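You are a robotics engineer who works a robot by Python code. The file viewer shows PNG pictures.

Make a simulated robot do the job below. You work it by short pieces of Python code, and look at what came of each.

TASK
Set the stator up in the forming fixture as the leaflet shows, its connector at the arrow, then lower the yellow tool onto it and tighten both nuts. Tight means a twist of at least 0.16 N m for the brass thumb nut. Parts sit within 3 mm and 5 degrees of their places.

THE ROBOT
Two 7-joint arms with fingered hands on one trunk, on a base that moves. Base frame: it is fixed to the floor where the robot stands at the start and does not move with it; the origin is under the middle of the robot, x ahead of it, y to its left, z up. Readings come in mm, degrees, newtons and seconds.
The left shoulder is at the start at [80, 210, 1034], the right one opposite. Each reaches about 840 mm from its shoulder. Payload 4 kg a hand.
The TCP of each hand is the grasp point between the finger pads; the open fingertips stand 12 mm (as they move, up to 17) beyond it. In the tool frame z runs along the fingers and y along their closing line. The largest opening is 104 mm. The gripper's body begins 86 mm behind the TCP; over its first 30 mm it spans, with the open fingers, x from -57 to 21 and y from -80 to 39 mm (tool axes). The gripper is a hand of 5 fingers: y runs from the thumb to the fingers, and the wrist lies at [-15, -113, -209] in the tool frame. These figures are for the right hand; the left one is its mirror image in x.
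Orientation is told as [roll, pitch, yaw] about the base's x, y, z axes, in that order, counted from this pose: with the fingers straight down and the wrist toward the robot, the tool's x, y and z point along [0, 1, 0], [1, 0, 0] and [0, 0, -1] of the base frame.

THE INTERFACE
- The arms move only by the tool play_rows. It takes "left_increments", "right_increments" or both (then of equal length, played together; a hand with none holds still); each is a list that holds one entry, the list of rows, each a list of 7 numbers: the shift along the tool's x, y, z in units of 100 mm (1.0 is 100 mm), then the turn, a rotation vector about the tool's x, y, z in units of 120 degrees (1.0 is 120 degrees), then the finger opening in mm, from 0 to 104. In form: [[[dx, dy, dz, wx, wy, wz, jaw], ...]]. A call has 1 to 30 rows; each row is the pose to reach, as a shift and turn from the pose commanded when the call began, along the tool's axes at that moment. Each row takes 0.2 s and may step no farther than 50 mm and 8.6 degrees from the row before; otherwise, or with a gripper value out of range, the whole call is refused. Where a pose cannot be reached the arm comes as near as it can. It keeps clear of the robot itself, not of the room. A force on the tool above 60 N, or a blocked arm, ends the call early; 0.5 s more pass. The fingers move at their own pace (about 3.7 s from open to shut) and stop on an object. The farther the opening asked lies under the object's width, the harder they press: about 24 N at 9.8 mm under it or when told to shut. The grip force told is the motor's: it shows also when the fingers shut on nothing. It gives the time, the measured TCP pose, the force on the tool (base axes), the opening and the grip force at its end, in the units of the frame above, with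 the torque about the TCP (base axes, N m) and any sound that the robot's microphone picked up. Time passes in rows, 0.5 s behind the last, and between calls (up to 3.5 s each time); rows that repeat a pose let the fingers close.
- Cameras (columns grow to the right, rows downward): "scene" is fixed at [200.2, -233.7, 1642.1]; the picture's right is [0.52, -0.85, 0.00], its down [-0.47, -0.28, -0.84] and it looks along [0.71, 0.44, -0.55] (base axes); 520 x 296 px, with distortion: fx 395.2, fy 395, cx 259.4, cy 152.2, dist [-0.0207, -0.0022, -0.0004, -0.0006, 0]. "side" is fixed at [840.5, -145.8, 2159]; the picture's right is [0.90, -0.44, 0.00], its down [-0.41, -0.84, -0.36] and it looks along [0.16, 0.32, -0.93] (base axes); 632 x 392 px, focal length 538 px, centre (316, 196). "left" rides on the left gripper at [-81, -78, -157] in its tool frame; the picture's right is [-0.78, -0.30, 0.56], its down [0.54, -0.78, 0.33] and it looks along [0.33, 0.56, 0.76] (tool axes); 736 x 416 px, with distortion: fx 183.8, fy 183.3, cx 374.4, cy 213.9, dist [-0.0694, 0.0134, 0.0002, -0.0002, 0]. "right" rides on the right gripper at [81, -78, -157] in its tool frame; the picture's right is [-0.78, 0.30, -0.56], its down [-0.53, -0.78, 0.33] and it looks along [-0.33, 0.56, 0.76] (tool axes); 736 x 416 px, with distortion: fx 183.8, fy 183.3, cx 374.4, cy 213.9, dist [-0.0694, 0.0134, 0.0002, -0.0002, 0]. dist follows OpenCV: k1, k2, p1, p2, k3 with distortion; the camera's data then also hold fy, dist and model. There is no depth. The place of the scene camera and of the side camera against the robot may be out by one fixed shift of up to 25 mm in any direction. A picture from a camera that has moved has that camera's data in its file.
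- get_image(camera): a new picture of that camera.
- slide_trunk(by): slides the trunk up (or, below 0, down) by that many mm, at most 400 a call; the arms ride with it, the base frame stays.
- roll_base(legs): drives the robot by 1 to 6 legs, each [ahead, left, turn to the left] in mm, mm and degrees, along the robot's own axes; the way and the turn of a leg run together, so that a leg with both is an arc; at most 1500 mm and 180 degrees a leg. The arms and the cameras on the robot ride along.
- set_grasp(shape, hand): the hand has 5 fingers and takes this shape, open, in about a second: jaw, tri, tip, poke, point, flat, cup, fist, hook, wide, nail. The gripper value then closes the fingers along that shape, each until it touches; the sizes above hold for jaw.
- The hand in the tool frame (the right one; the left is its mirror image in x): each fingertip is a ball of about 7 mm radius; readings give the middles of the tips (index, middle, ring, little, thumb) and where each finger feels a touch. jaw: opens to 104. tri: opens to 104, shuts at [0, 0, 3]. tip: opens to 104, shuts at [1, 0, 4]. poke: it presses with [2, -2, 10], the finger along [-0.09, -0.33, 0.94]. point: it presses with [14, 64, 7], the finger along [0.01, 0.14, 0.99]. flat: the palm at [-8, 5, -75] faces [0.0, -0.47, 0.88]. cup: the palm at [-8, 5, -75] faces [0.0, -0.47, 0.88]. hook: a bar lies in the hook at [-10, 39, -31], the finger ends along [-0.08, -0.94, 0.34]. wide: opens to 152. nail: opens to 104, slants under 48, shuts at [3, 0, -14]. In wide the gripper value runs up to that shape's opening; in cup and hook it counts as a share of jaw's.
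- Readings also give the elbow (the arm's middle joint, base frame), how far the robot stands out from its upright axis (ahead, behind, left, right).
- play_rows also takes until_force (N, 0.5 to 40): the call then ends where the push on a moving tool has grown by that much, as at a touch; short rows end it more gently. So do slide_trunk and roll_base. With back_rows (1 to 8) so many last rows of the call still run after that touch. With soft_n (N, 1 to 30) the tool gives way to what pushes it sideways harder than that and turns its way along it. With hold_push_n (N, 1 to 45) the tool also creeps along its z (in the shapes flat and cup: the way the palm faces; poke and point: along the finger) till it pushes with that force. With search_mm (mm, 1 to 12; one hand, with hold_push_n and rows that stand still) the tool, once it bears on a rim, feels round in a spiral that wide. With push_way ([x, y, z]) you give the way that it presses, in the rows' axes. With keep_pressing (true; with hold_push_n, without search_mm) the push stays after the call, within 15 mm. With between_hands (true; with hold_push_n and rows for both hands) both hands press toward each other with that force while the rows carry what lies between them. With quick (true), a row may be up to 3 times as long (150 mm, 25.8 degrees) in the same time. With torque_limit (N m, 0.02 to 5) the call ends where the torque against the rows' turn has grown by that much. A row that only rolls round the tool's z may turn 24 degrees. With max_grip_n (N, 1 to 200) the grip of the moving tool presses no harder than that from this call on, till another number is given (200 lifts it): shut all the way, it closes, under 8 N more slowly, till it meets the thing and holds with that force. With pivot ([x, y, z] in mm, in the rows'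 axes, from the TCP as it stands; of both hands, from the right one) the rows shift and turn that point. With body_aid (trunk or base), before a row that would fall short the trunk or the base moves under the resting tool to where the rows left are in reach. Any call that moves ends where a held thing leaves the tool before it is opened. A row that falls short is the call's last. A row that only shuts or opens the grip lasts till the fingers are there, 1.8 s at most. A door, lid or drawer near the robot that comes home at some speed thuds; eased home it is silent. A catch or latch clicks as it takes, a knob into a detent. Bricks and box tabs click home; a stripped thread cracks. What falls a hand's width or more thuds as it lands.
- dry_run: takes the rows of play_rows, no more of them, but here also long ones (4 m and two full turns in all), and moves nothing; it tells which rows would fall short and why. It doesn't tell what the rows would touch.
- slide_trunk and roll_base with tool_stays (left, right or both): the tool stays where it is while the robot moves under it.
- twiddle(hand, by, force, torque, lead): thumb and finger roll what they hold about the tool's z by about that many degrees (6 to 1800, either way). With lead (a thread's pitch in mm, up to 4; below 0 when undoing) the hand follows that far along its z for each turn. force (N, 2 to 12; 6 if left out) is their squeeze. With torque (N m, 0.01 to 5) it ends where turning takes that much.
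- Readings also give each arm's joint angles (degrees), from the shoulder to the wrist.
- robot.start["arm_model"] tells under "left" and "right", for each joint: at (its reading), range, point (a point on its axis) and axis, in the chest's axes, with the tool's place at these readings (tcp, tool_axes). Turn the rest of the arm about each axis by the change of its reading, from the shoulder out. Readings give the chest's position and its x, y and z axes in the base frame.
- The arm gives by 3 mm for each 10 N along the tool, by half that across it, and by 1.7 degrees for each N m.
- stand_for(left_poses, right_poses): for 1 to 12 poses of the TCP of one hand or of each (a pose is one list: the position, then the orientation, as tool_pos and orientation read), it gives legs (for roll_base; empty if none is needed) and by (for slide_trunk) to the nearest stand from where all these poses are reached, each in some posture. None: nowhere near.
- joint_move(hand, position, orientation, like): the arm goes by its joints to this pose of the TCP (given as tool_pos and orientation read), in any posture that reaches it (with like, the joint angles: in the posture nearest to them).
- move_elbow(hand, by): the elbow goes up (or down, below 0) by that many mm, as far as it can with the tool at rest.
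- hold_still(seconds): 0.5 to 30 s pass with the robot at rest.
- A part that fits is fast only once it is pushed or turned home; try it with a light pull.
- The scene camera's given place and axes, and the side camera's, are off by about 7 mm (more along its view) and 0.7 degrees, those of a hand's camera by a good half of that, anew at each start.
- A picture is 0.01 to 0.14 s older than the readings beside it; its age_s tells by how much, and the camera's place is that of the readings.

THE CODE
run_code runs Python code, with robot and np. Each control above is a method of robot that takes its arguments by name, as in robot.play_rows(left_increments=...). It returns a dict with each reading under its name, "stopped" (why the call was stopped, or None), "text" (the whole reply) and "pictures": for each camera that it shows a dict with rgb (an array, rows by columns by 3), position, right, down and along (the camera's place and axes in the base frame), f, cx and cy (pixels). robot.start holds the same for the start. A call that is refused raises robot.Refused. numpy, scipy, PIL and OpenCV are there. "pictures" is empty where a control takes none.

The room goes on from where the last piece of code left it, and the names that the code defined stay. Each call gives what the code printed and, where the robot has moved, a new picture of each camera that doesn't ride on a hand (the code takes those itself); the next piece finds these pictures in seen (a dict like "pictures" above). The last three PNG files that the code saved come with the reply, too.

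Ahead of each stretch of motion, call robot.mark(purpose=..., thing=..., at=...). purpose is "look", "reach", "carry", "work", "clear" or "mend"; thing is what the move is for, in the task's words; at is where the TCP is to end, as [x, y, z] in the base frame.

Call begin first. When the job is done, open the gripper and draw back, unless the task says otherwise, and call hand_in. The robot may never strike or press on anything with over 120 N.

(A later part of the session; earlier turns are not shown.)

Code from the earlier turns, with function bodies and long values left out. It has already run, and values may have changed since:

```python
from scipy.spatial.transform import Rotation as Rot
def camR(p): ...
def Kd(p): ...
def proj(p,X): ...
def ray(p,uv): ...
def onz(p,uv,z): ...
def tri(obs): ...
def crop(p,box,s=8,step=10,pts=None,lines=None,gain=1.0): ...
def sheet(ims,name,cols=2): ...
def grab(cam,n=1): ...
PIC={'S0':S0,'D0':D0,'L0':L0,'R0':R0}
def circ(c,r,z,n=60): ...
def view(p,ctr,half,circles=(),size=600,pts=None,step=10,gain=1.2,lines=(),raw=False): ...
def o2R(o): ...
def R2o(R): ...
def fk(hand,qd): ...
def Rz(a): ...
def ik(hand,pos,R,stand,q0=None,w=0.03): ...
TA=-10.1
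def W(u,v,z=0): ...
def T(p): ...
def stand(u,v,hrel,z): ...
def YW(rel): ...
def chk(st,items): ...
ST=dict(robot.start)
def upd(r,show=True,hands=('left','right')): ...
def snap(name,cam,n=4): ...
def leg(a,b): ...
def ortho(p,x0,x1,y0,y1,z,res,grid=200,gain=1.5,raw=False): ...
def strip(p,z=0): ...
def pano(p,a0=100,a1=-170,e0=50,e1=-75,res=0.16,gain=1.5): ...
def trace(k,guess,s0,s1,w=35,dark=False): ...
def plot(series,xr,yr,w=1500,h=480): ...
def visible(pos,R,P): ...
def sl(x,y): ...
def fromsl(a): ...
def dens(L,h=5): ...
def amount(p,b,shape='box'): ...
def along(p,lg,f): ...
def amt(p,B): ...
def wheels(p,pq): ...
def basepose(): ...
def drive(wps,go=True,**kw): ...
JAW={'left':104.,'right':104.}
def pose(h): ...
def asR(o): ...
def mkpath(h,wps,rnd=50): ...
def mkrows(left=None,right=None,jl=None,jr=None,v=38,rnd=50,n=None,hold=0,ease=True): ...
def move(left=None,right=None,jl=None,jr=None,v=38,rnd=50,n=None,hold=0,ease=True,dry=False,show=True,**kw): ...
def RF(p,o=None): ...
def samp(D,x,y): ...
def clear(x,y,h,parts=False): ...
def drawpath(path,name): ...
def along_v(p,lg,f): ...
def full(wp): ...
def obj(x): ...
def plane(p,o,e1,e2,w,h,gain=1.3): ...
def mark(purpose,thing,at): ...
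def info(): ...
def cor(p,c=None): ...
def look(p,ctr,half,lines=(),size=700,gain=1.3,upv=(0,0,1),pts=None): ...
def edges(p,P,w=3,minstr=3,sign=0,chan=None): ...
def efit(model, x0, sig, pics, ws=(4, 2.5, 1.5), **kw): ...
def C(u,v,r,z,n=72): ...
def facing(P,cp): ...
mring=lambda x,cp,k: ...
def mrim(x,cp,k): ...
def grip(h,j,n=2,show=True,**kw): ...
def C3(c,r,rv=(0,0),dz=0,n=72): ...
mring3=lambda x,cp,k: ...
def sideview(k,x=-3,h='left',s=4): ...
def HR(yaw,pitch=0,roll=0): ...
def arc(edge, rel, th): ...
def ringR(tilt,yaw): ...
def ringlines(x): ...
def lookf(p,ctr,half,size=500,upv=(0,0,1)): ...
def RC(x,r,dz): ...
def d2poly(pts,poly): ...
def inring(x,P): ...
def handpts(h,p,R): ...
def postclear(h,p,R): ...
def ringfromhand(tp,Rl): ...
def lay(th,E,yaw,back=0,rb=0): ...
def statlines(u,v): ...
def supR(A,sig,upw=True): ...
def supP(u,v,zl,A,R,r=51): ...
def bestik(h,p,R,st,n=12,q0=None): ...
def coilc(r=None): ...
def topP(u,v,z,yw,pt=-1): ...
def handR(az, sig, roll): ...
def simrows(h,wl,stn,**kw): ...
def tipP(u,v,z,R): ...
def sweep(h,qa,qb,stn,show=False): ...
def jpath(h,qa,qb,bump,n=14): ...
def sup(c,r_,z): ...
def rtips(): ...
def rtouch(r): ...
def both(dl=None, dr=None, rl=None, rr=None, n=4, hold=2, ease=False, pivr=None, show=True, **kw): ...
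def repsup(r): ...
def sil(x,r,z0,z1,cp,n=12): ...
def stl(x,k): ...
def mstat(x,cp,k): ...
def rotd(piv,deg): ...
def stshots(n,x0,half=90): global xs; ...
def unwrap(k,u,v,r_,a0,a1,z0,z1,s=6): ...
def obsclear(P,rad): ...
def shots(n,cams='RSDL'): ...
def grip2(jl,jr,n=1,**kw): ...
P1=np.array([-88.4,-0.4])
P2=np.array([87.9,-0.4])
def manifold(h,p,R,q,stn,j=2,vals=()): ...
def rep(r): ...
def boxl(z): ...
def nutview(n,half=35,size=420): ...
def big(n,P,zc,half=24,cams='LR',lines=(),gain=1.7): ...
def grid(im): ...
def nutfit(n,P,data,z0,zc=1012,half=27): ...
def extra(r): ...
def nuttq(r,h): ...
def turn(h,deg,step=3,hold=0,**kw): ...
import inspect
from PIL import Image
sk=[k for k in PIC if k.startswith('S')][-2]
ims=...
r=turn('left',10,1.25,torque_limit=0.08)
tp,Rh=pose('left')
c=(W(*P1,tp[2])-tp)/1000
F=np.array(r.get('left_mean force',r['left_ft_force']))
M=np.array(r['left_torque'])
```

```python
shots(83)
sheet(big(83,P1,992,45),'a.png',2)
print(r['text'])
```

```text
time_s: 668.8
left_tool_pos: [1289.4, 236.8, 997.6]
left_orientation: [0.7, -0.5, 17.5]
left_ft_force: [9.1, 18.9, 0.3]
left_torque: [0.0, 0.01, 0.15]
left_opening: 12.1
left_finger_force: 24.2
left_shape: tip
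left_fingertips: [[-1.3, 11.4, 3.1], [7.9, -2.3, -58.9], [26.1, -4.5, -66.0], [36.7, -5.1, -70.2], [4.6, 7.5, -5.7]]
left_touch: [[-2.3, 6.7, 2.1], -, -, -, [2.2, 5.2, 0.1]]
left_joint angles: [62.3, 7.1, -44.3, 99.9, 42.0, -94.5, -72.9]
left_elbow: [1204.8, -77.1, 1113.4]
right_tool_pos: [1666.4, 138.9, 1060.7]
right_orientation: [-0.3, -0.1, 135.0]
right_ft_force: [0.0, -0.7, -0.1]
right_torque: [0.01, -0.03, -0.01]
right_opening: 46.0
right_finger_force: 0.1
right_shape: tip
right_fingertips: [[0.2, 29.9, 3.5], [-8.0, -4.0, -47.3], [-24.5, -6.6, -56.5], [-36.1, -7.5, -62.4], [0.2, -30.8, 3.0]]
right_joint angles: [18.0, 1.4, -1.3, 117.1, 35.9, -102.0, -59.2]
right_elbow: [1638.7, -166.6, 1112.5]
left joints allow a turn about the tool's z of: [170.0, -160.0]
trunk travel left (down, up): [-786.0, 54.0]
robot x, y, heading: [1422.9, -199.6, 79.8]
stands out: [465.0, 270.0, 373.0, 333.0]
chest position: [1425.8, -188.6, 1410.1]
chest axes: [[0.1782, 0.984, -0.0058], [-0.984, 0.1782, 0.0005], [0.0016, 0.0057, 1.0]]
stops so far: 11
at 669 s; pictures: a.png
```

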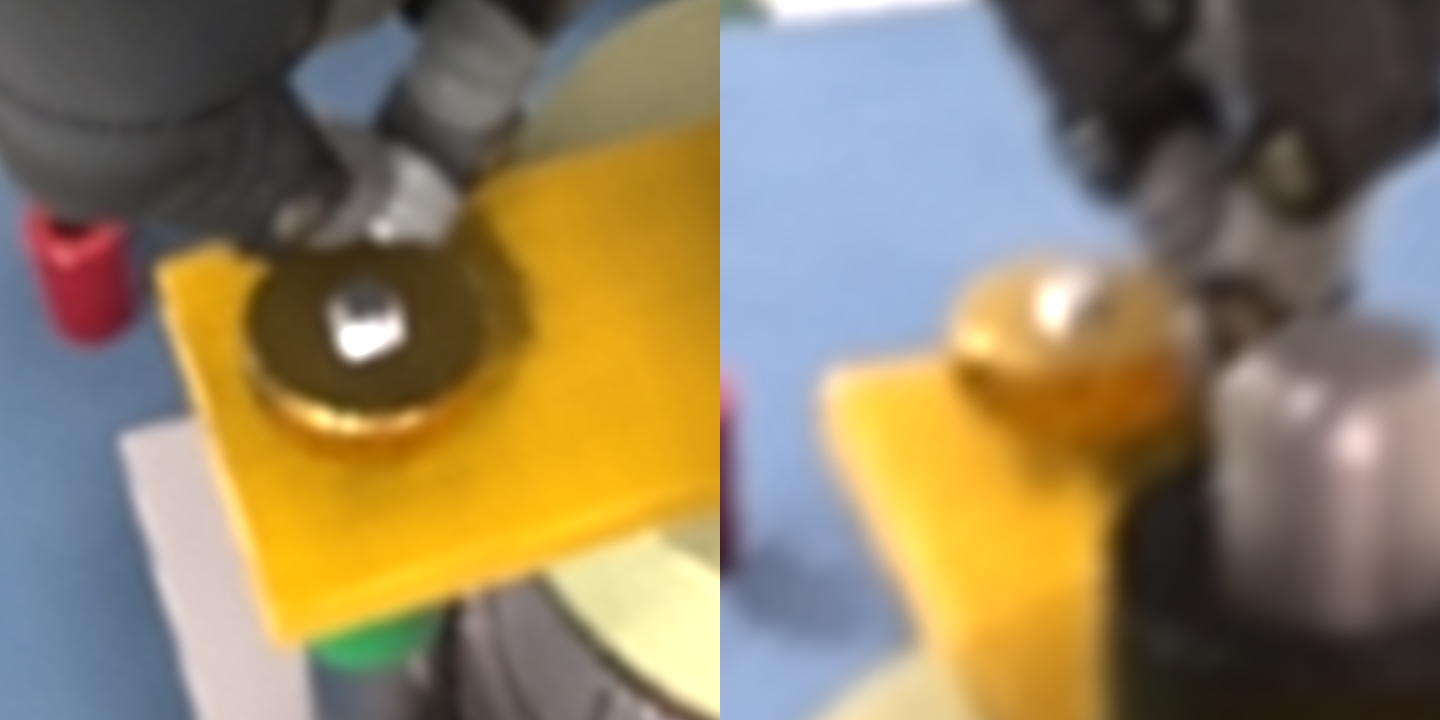

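```python
from scipy.spatial.transform import Rotation as Ro
pc_=np.array([1283.5,229.5,998.7]); Rc_=pose('left')[1]
N1=np.array([-88.6,0.3])
nut=Rc_.T@(W(*N1,998.7)-pc_); print(nut.round(1))
rows=[]
ds=[15,24,27,27,27,27,27,27,26,25]; th=[0,0,-2,-6,-10,-14,-18,-21,-23,-24]
for k,(d,t) in enumerate(zip(ds,th)):
    Rz=Ro.from_euler('z',t,degrees=True).as_matrix()
    p=nut+Rz@np.array([d,0,0]); p[2]=0
    rows.append([*(p/100),0,0,t/120,0.0 if k<1 else 46.0])
print(np.round(rows,3))
mark('mend','left brass thumb nut',W(*N1,997.5))
r=upd(robot.play_rows(left_increments=[rows]),True,['left']); JAW['left']=46.0
print(T(pose('left')[0]),r['left_fingertips']); extra(r)
shots(84,'LR'); sheet(big(84,P1,992,45),'a.png',2)
```

```text
[-5.6  1.5 -0.1]
[[ 0.09  0.01  0.    0.    0.    0.    0.  ]
 [ 0.18  0.01  0.    0.    0.    0.   46.  ]
 [ 0.21  0.01  0.    0.    0.   -0.02 46.  ]
 [ 0.21 -0.01  0.    0.    0.   -0.05 46.  ]
 [ 0.21 -0.03  0.    0.    0.   -0.08 46.  ]
 [ 0.2  -0.05  0.    0.    0.   -0.12 46.  ]
 [ 0.2  -0.07  0.    0.    0.   -0.15 46.  ]
 [ 0.2  -0.08  0.    0.    0.   -0.17 46.  ]
 [ 0.18 -0.09  0.    0.    0.   -0.19 46.  ]
 [ 0.17 -0.09  0.    0.    0.   -0.2  46.  ]]
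t 671.0 stopped: None {"left joints allow a turn about the tool's z of": [180.0, -130.0], 'stops so far': 11}
  left [1272.8, 240.5, 998.2] [-0.1, -0.3, 40.8] F [-0.2, 0.5, -0.4] M [0.02, -0.04, -0.02] open 44.8 grip 0.0 q [63, -1, -40, 105, 32, -86, -59]
[-104.98   13.58  998.2 ] [[0.0, 29.9, 4.0], [8.3, -3.8, -47.9], [25.0, -6.4, -55.1], [36.7, -7.9, -61.5], [-0.1, -31.3, 3.2]]
['stops so far: 11']
at 671 s; pictures: scene, side, a.png
```

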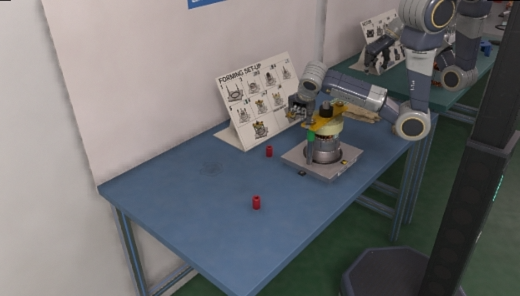

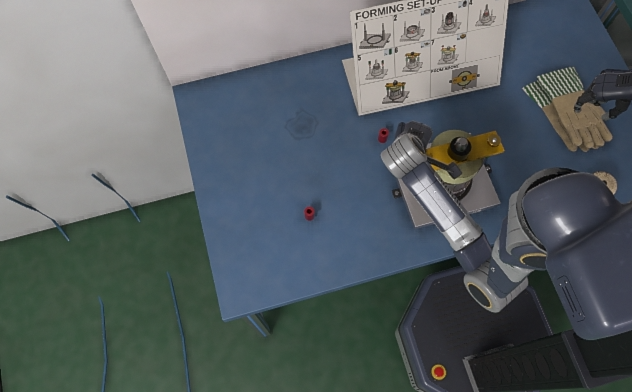

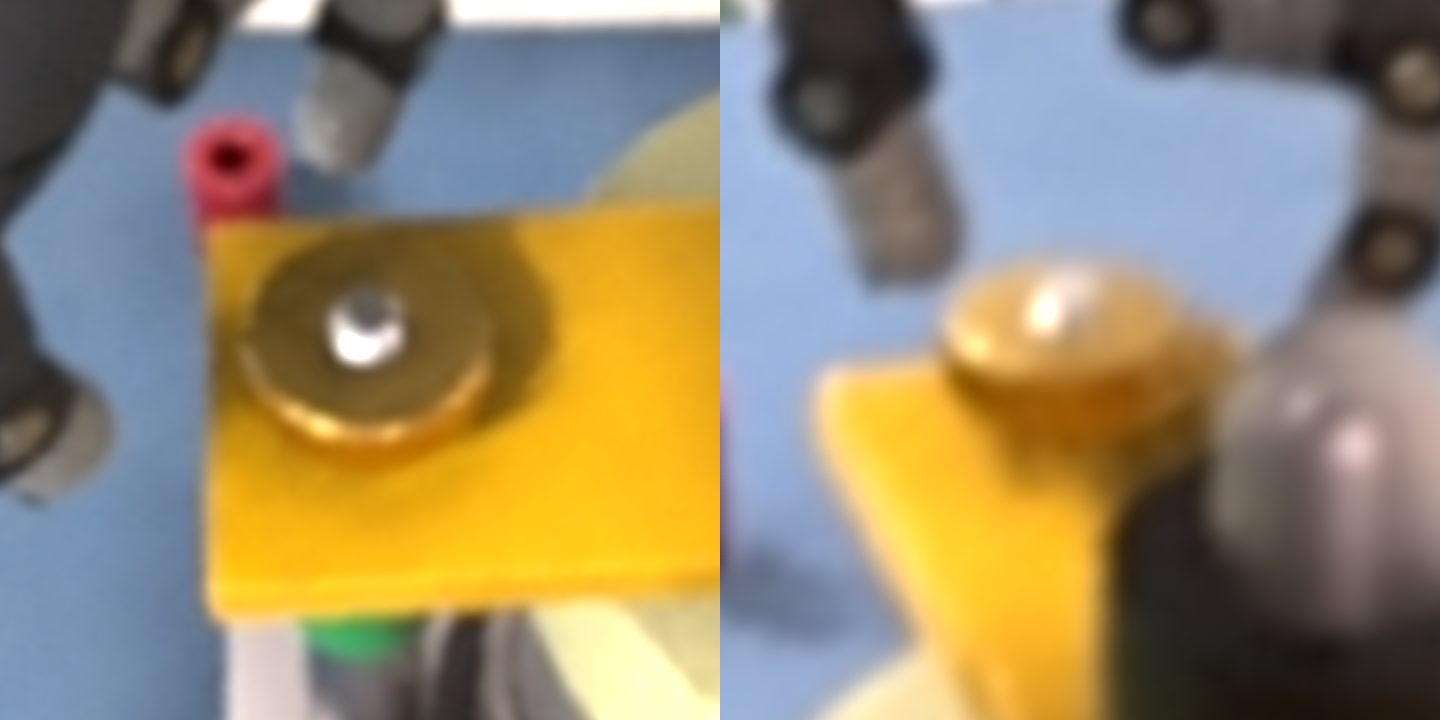

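```python
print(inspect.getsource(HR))
r=move(left=[(W(-87.8,-0.3,997.2),HR(-37,0))],jl=42,v=7,rnd=5,dry=True)
print(np.round(HR(-39,0),2)); print(np.round(pose('left')[1],2))
```

```text
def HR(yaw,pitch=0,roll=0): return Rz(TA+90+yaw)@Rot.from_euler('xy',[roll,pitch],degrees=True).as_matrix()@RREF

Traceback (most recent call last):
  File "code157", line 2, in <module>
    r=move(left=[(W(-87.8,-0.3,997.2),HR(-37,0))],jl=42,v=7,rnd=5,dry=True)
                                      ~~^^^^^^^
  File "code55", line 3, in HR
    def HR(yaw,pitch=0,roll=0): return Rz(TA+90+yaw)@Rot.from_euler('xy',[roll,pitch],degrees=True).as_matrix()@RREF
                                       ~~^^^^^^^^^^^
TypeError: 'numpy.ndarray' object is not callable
at 671 s; pictures: none, as the robot has not moved
```

```python
def Rz(a): return Rot.from_euler('z',a,degrees=True).as_matrix()
print(TA); print(np.round(HR(-39,0),2)); print(np.round(pose('left')[1],2))
rr=mkrows([(W(-87.8,-0.3,997.2),HR(-37,0))],None,42,None,7,5,None,0,True); print(np.round(rr['left_increments'][0],3))
print(robot.dry_run(**rr)['text'])
```

```text
-10.1
[[-0.65  0.76  0.  ]
 [ 0.76  0.65  0.  ]
 [ 0.    0.   -1.  ]]
[[-0.65  0.76  0.01]
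 [ 0.76  0.65  0.  ]
 [-0.    0.01 -1.  ]]
[[-0.02  0.    0.    0.    0.   -0.   42.  ]
 [-0.06  0.    0.    0.    0.   -0.   42.  ]
 [-0.11  0.    0.01  0.    0.   -0.01 42.  ]
 [-0.17  0.    0.01  0.    0.   -0.01 42.  ]
 [-0.2   0.    0.01  0.    0.   -0.02 42.  ]
 [-0.22  0.    0.01  0.    0.   -0.02 42.  ]]
every row is in reach
left fingertips at the last pose, as now bent (base frame): [[1308.0, 246.0, 993.0], [1278.0, 228.0, 1045.0], [1264.0, 238.0, 1052.0], [1256.0, 246.0, 1059.0], [1264.0, 204.0, 994.0]]
at 671 s; pictures: scene, side
```

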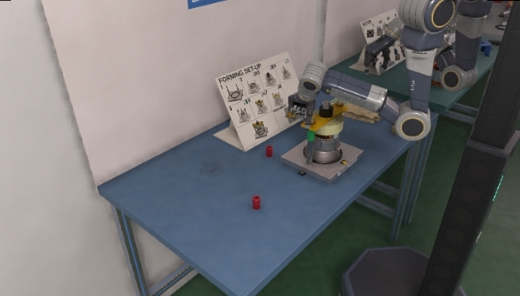

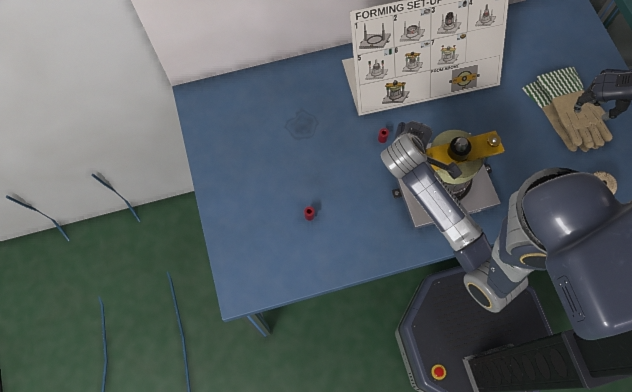

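```python
r=move(left=[(W(-87.8,-0.3,997.3),HR(-37,0))],jl=40,v=7,rnd=5)
tp,Rh=pose('left'); print(T(tp))
shots(85,'LR')
tips=[tp+Rh@np.array(r['left_fingertips'][i]) for i in (0,4)]
line=np.linspace(tips[0],tips[1],30); line[:,2]=998
sheet(big(85,P1,994,36,lines=[line,C(*T(tp)[:2],15,998)]),'a.png',2)
```

```text
t 672.7 stopped: None {'left_touch': [[-1.7, 33.3, 11.8], None, None, None, [-0.9, -32.2, 13.0]], "left joints allow a turn about the tool's z of": [190.0, -140.0], 'stops so far': 11}
  left [1285.2, 228.1, 997.1] [0.4, -0.2, 43.0] F [-1.7, 3.9, 0.0] M [0.01, 0.05, 0.08] open 43.5 grip 10.0 q [63, -7, -40, 109, 28, -84, -59]
[-90.6    3.55 997.1 ]
at 673 s; pictures: scene, side, a.png
```

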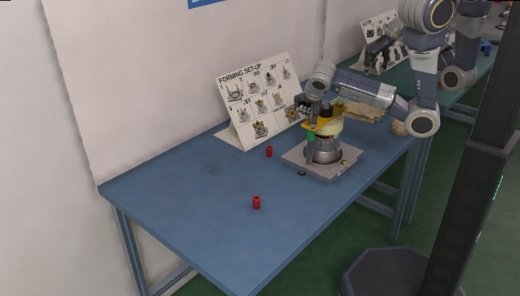

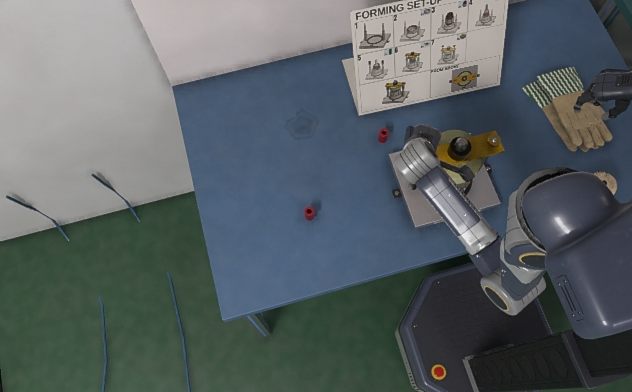

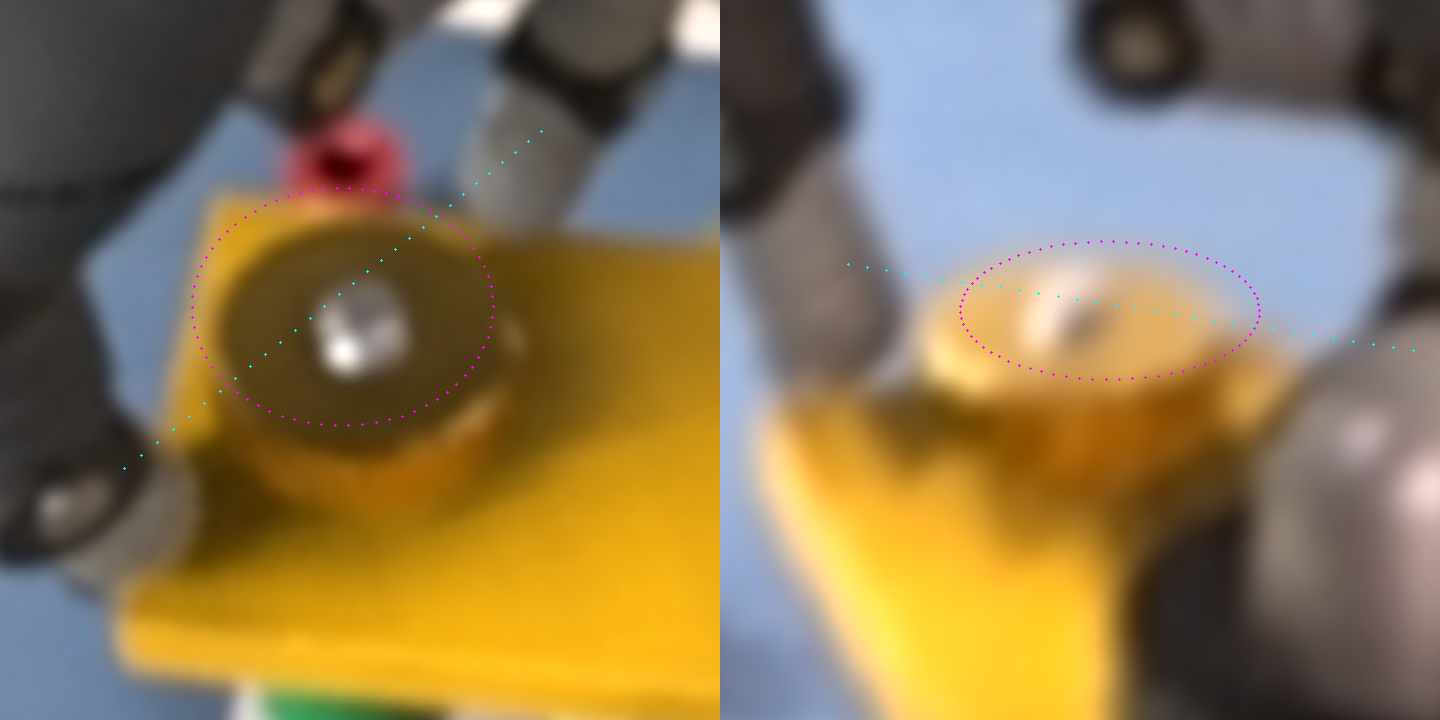

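```python
r=upd(robot.play_rows(left_increments=[[[0,0,-0.018,0,0,0,34.0],[0,0,-0.018,0,0,0,34.0],[0,0,-0.015,0,0,0,34.0],[0,0,-0.003,0,0,0,34.0]]]),True,['left']); JAW['left']=34.0
tp,Rh=pose('left'); print(T(tp),r['left_fingertips'])
shots(86,'LR')
tips=[tp+Rh@np.array(r['left_fingertips'][i]) for i in (0,4)]
line_=np.linspace(tips[0],tips[1],30); line_[:,2]=997.5
sheet(big(86,P1,994,36,lines=[line_,C(*T(tp)[:2],15,997.5)]),'a.png',2)
```

```text
t 673.5 stopped: stopped in row 3 (left hand): the held thing left the tool; the commanded pose is now the measured one {"left joints allow a turn about the tool's z of": [190.0, -140.0], 'stops so far': 11, 'stopped in row 3 (left hand)': 'the held thing left the tool; the commanded pose is now the measured one'}
  left [1287.4, 225.5, 998.9] [0.5, -0.2, 43.0] F [-0.5, -1.2, 0.2] M [0.0, 0.03, -0.01] open 35.4 grip 0.1 q [63, -7, -40, 110, 27, -84, -58]
[-87.98   1.37 998.9 ] [[0.0, 25.5, 4.2], [7.6, -3.3, -48.9], [24.4, -6.4, -55.5], [36.3, -7.9, -61.7], [-1.0, -27.7, 2.8]]
at 674 s; pictures: scene, side, a.png
```

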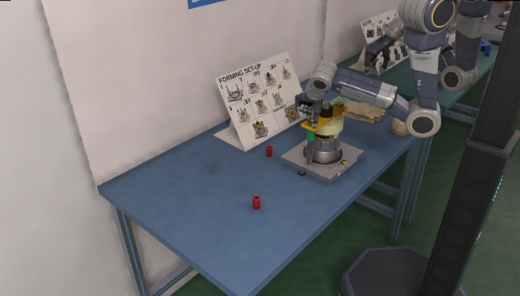

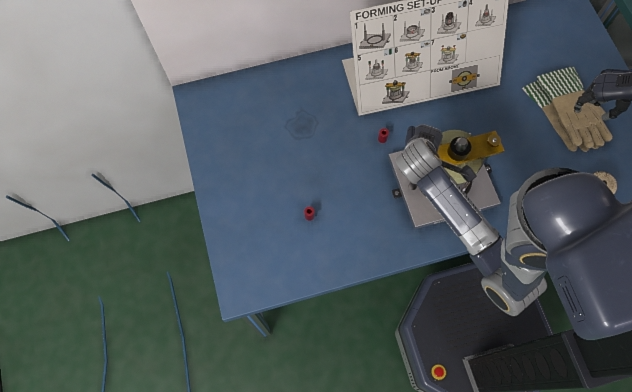

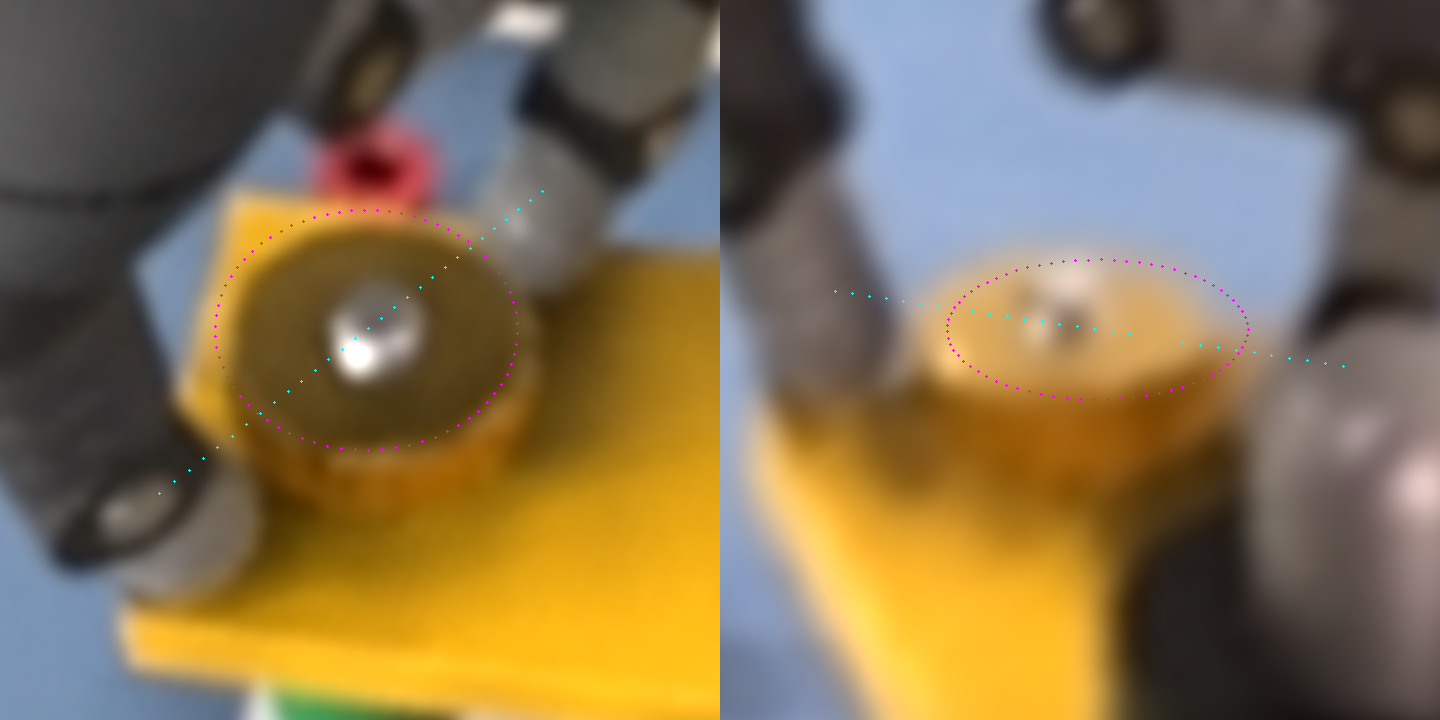

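```python
tp,Rh=pose('left'); dd=Rh.T@(W(-87.8,-0.8,997.5)-tp)/100
r=upd(robot.play_rows(left_increments=[[[*dd,0,0,0,34.0],[*dd,0,0,0,0.0],[*dd,0,0,0,0.0],[*dd,0,0,0,0.0]]]),True,['left']); JAW['left']=0.0
print(T(pose('left')[0]),r['left_fingertips'],nuttq(r,'left'))
tp,Rh=pose('left')
shots(87,'LR')
tips=[tp+Rh@np.array(r['left_fingertips'][i]) for i in (0,4)]
line_=np.linspace(tips[0],tips[1],30); line_[:,2]=997.5
sheet(big(87,P1,994,36,lines=[line_,C(*T(tp)[:2],15,997.5)]),'a.png',2)
```

```text
t 675.4 stopped: None {'left_mean force': [0.07, 0.71, 2.45], 'left_touch': [[-1.5, 15.7, 5.3], None, None, None, [0.1, -14.2, 2.9]], 'right_mean force': [-0.08, -0.12, -0.06], "left joints allow a turn about the tool's z of": [190.0, -140.0], 'stops so far': 11}
  left [1288.2, 222.8, 997.7] [0.4, -0.3, 43.1] F [0.0, 0.4, 2.3] M [0.04, -0.09, 0.05] open 22.8 grip 24.4 q [63, -8, -40, 110, 27, -84, -59]
[-86.72  -1.15 997.7 ] [[0.0, 19.0, 3.5], [8.2, -3.6, -55.2], [22.9, -7.0, -62.6], [35.8, -7.3, -68.4], [-0.9, -19.1, 2.6]] 0.049
at 675 s; pictures: scene, side, a.png
```

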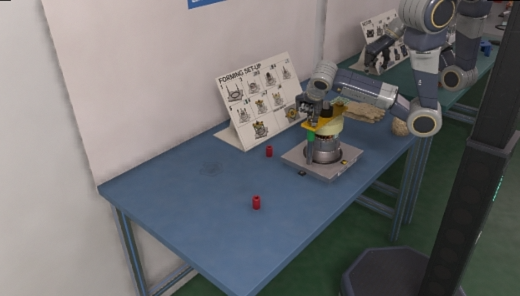

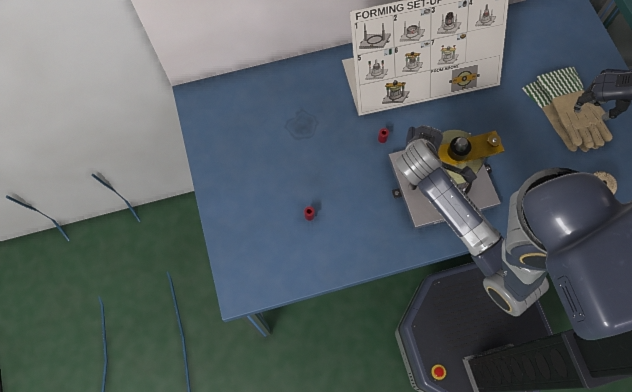

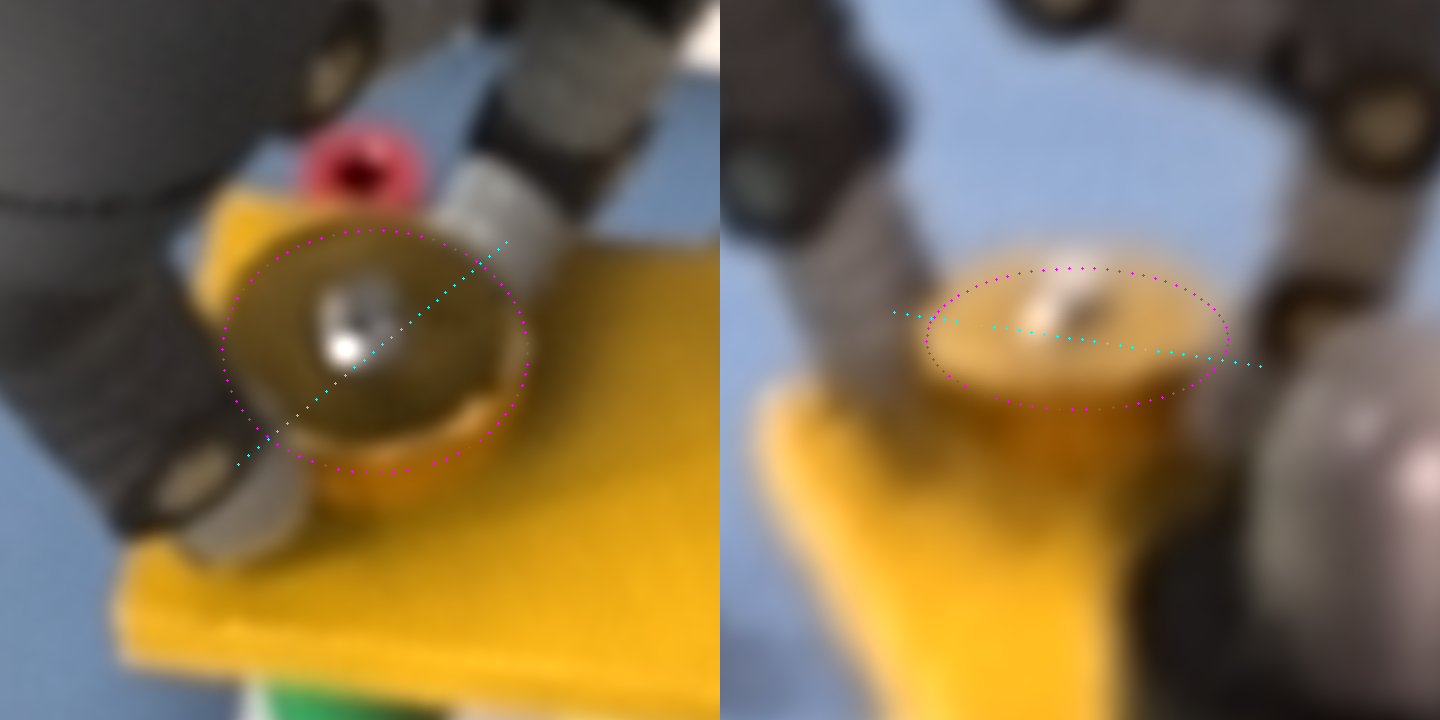

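```python
mark('work','left brass thumb nut',pose('left')[0])
r=turn('left',10.5,1.5,torque_limit=0.22)
tp,Rh=pose('left')
c_=(W(*P1,tp[2])-tp)/1000
F_=np.array(r.get('left_mean force',r['left_ft_force'])); M_=np.array(r['left_torque'])
print('about post',np.round(1000*(M_-np.cross(c_,F_))), r['left_opening'])
```

```text
t 678.0 stopped in row 7 (left hand): the torque grew by the amount asked; the commanded pose is now the measured one [-89.    1.5 997.9] [0.5, -0.4, 35.4] F [-2.1, 0.8, 0.9] M [0.05, -0.02, 0.25] Mz nut 0.25 grip 23.8 [[-2.0, 16.2, 5.1], None, None, None, [-2.1, -13.5, 1.9]] [[-0.4, 18.9, 3.5], [-3.0, -19.0, 2.2]]
['stops so far: 11', 'stopped in row 7 (left hand): the torque grew by the amount asked; the commanded pose is now the measured one']
about post [ 52. -20. 254.] 22.8
at 678 s; pictures: scene, side
```

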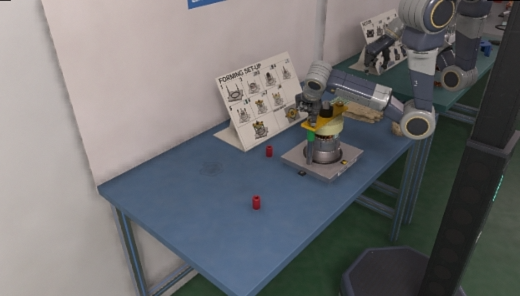

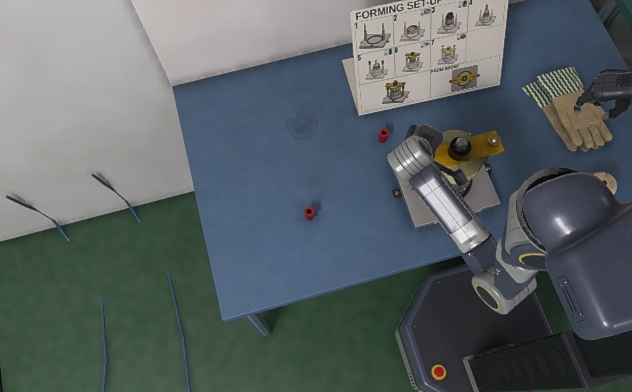

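```python
rr=mkrows([(W(-89,1.5,1050),HR(-44,0)),(W(-280,-80,1075),HR(-44,0))],None,44,None,32,45,None,0,True)
rows_=[[0,0,-0.005,0,0,0,44.0],[0,0,-0.012,0,0,0,44.0],[0,0,-0.03,0,0,0,44.0]]+rr['left_increments'][0]
tp,Rh=pose('left')
print(np.round([T(tp+Rh@np.array(x[:3])*100) for x in rows_]))
print(robot.dry_run(left_increments=[rows_])['text'])
```

```text
[[ -89.    1.  998.]
 [ -89.    1.  999.]
 [ -89.    1. 1001.]
 [ -89.    1. 1008.]
 [ -91.    0. 1025.]
 [-102.   -4. 1043.]
 [-121.  -12. 1054.]
 [-147.  -23. 1058.]
 [-174.  -35. 1061.]
 [-200.  -46. 1065.]
 [-227.  -57. 1068.]
 [-253.  -69. 1072.]
 [-271.  -76. 1074.]
 [-280.  -80. 1075.]]
every row is in reach
left fingertips at the last pose, as now bent (base frame): [[1100.0, 189.0, 1071.0], [1077.0, 184.0, 1134.0], [1066.0, 197.0, 1141.0], [1058.0, 206.0, 1145.0], [1070.0, 165.0, 1073.0]]
at 678 s; pictures: scene, side
```

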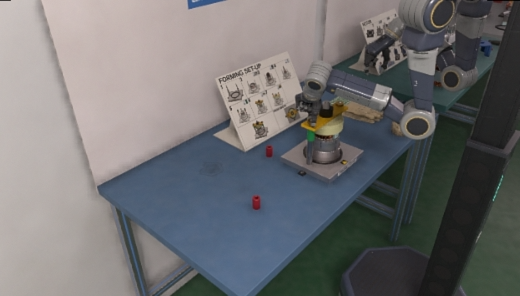

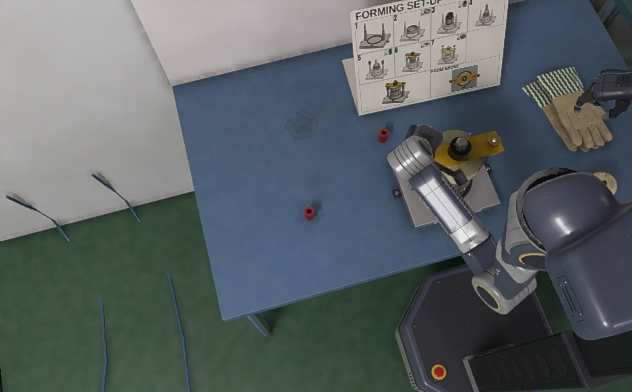

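```python
mark('clear','left brass thumb nut',W(-280,-80,1075))
rows_=[[0,0,0,0,0,0,34.0],[0,0,-0.02,0,0,0,46.0]]+[x[:6]+[46.0] for x in rr['left_increments'][0]]
r=upd(robot.play_rows(left_increments=[rows_]),True); JAW['left']=46.0; extra(r); info()
shots(88)
sheet([look('L88',W(0,0,935),150,size=720,gain=1.4),look('R88',W(0,0,935),150,size=720,gain=1.4),look('S88',W(0,0,935),170,size=720,gain=1.3),look('D88',W(0,0,935),170,size=720,gain=1.3)],'a.png',2)
```

```text
t 681.6 stopped: None {"left joints allow a turn about the tool's z of": [150.0, -140.0], 'stops so far': 11}
  left [1083.8, 178.0, 1076.6] [0.0, 0.1, 35.3] F [0.1, 0.3, 0.0] M [-0.01, 0.02, -0.02] open 46.9 grip 0.1 q [89, 20, -34, 102, 54, -115, -75]
  right [1662.9, 137.5, 1062.0] [-0.4, -0.1, 135.0] F [-0.5, 0.2, 0.3] M [0.0, -0.03, 0.01] open 46.0 grip 0.1 q [18, 2, -1, 116, 36, -102, -59]
['stops so far: 11']
elbows uvz [-179. -319. 1124.] [ 327. -320. 1110.] chest [1423.0, -193.8, 1411.4] tcp [-280.09  -81.1  1076.6 ] [ 297.13  -19.41 1062.  ]
at 682 s; pictures: scene, side, a.png
```

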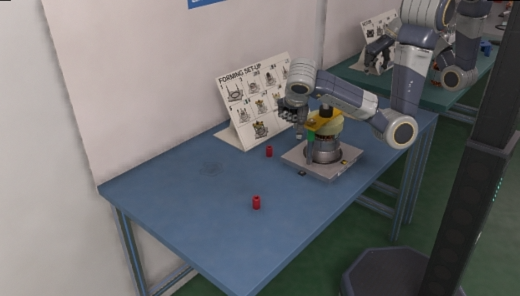

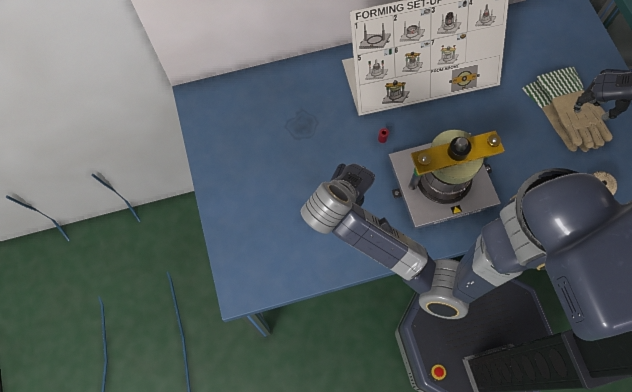

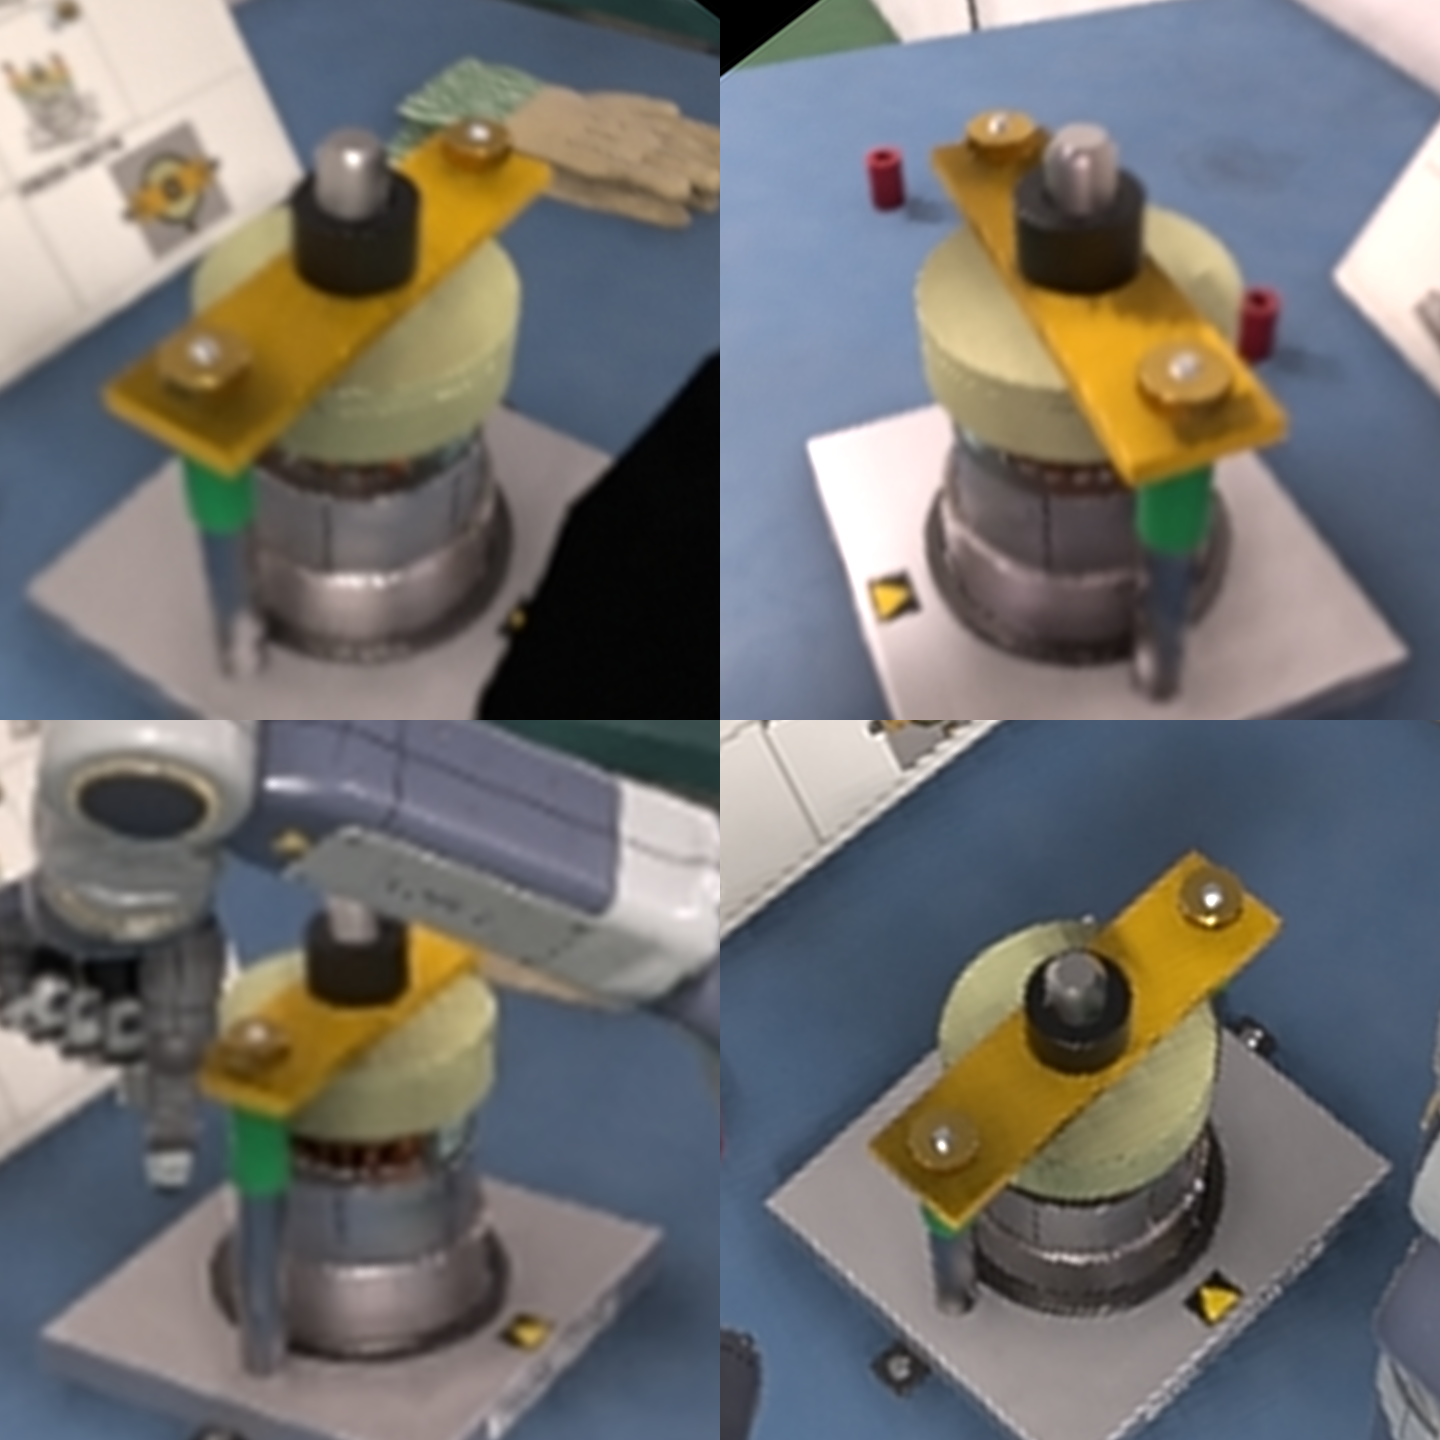

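```python
ims=[]
for cam,P in (('L88',P1),('R88',P2),('R88',P1),('L88',P2)):
    ims.append(look(cam,W(*P,985),34,[C(*P,15,998.5)[::3],C(*P,9.5,984)[::3]],size=600,gain=1.7))
sheet(ims,'a.png',2)
s0=robot.start['pictures']
A=[Image.fromarray(s0['side']['rgb']),Image.fromarray(PIC['D88']['rgb']),Image.fromarray(s0['scene']['rgb']).resize((632,392)),Image.fromarray(PIC['S88']['rgb']).resize((632,392))]
sheet(A,'b.png',2)
```

```text
at 682 s; pictures: a.png, b.png
```

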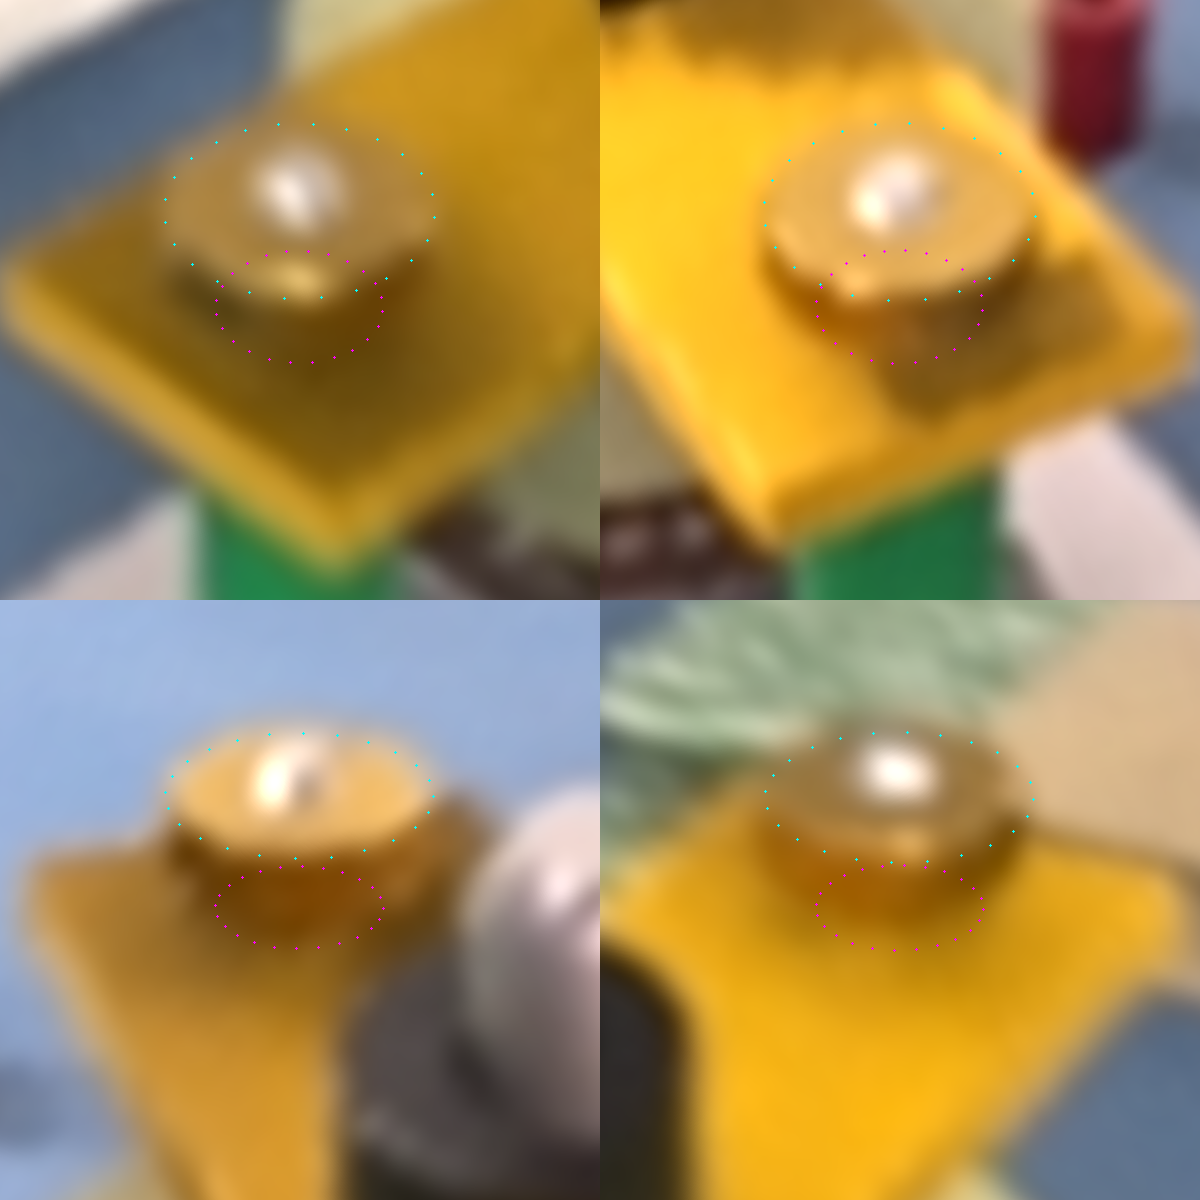

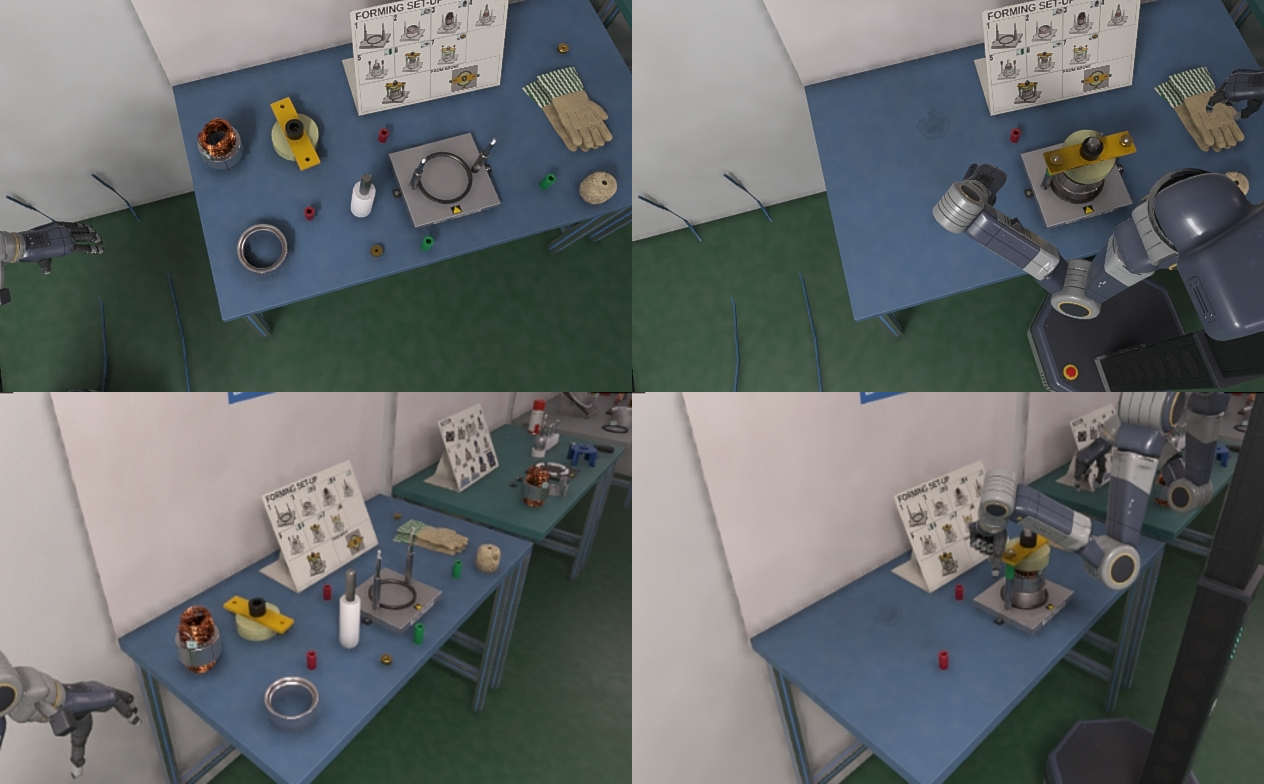

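Request:
hand_in()

```text
Handed in.
```

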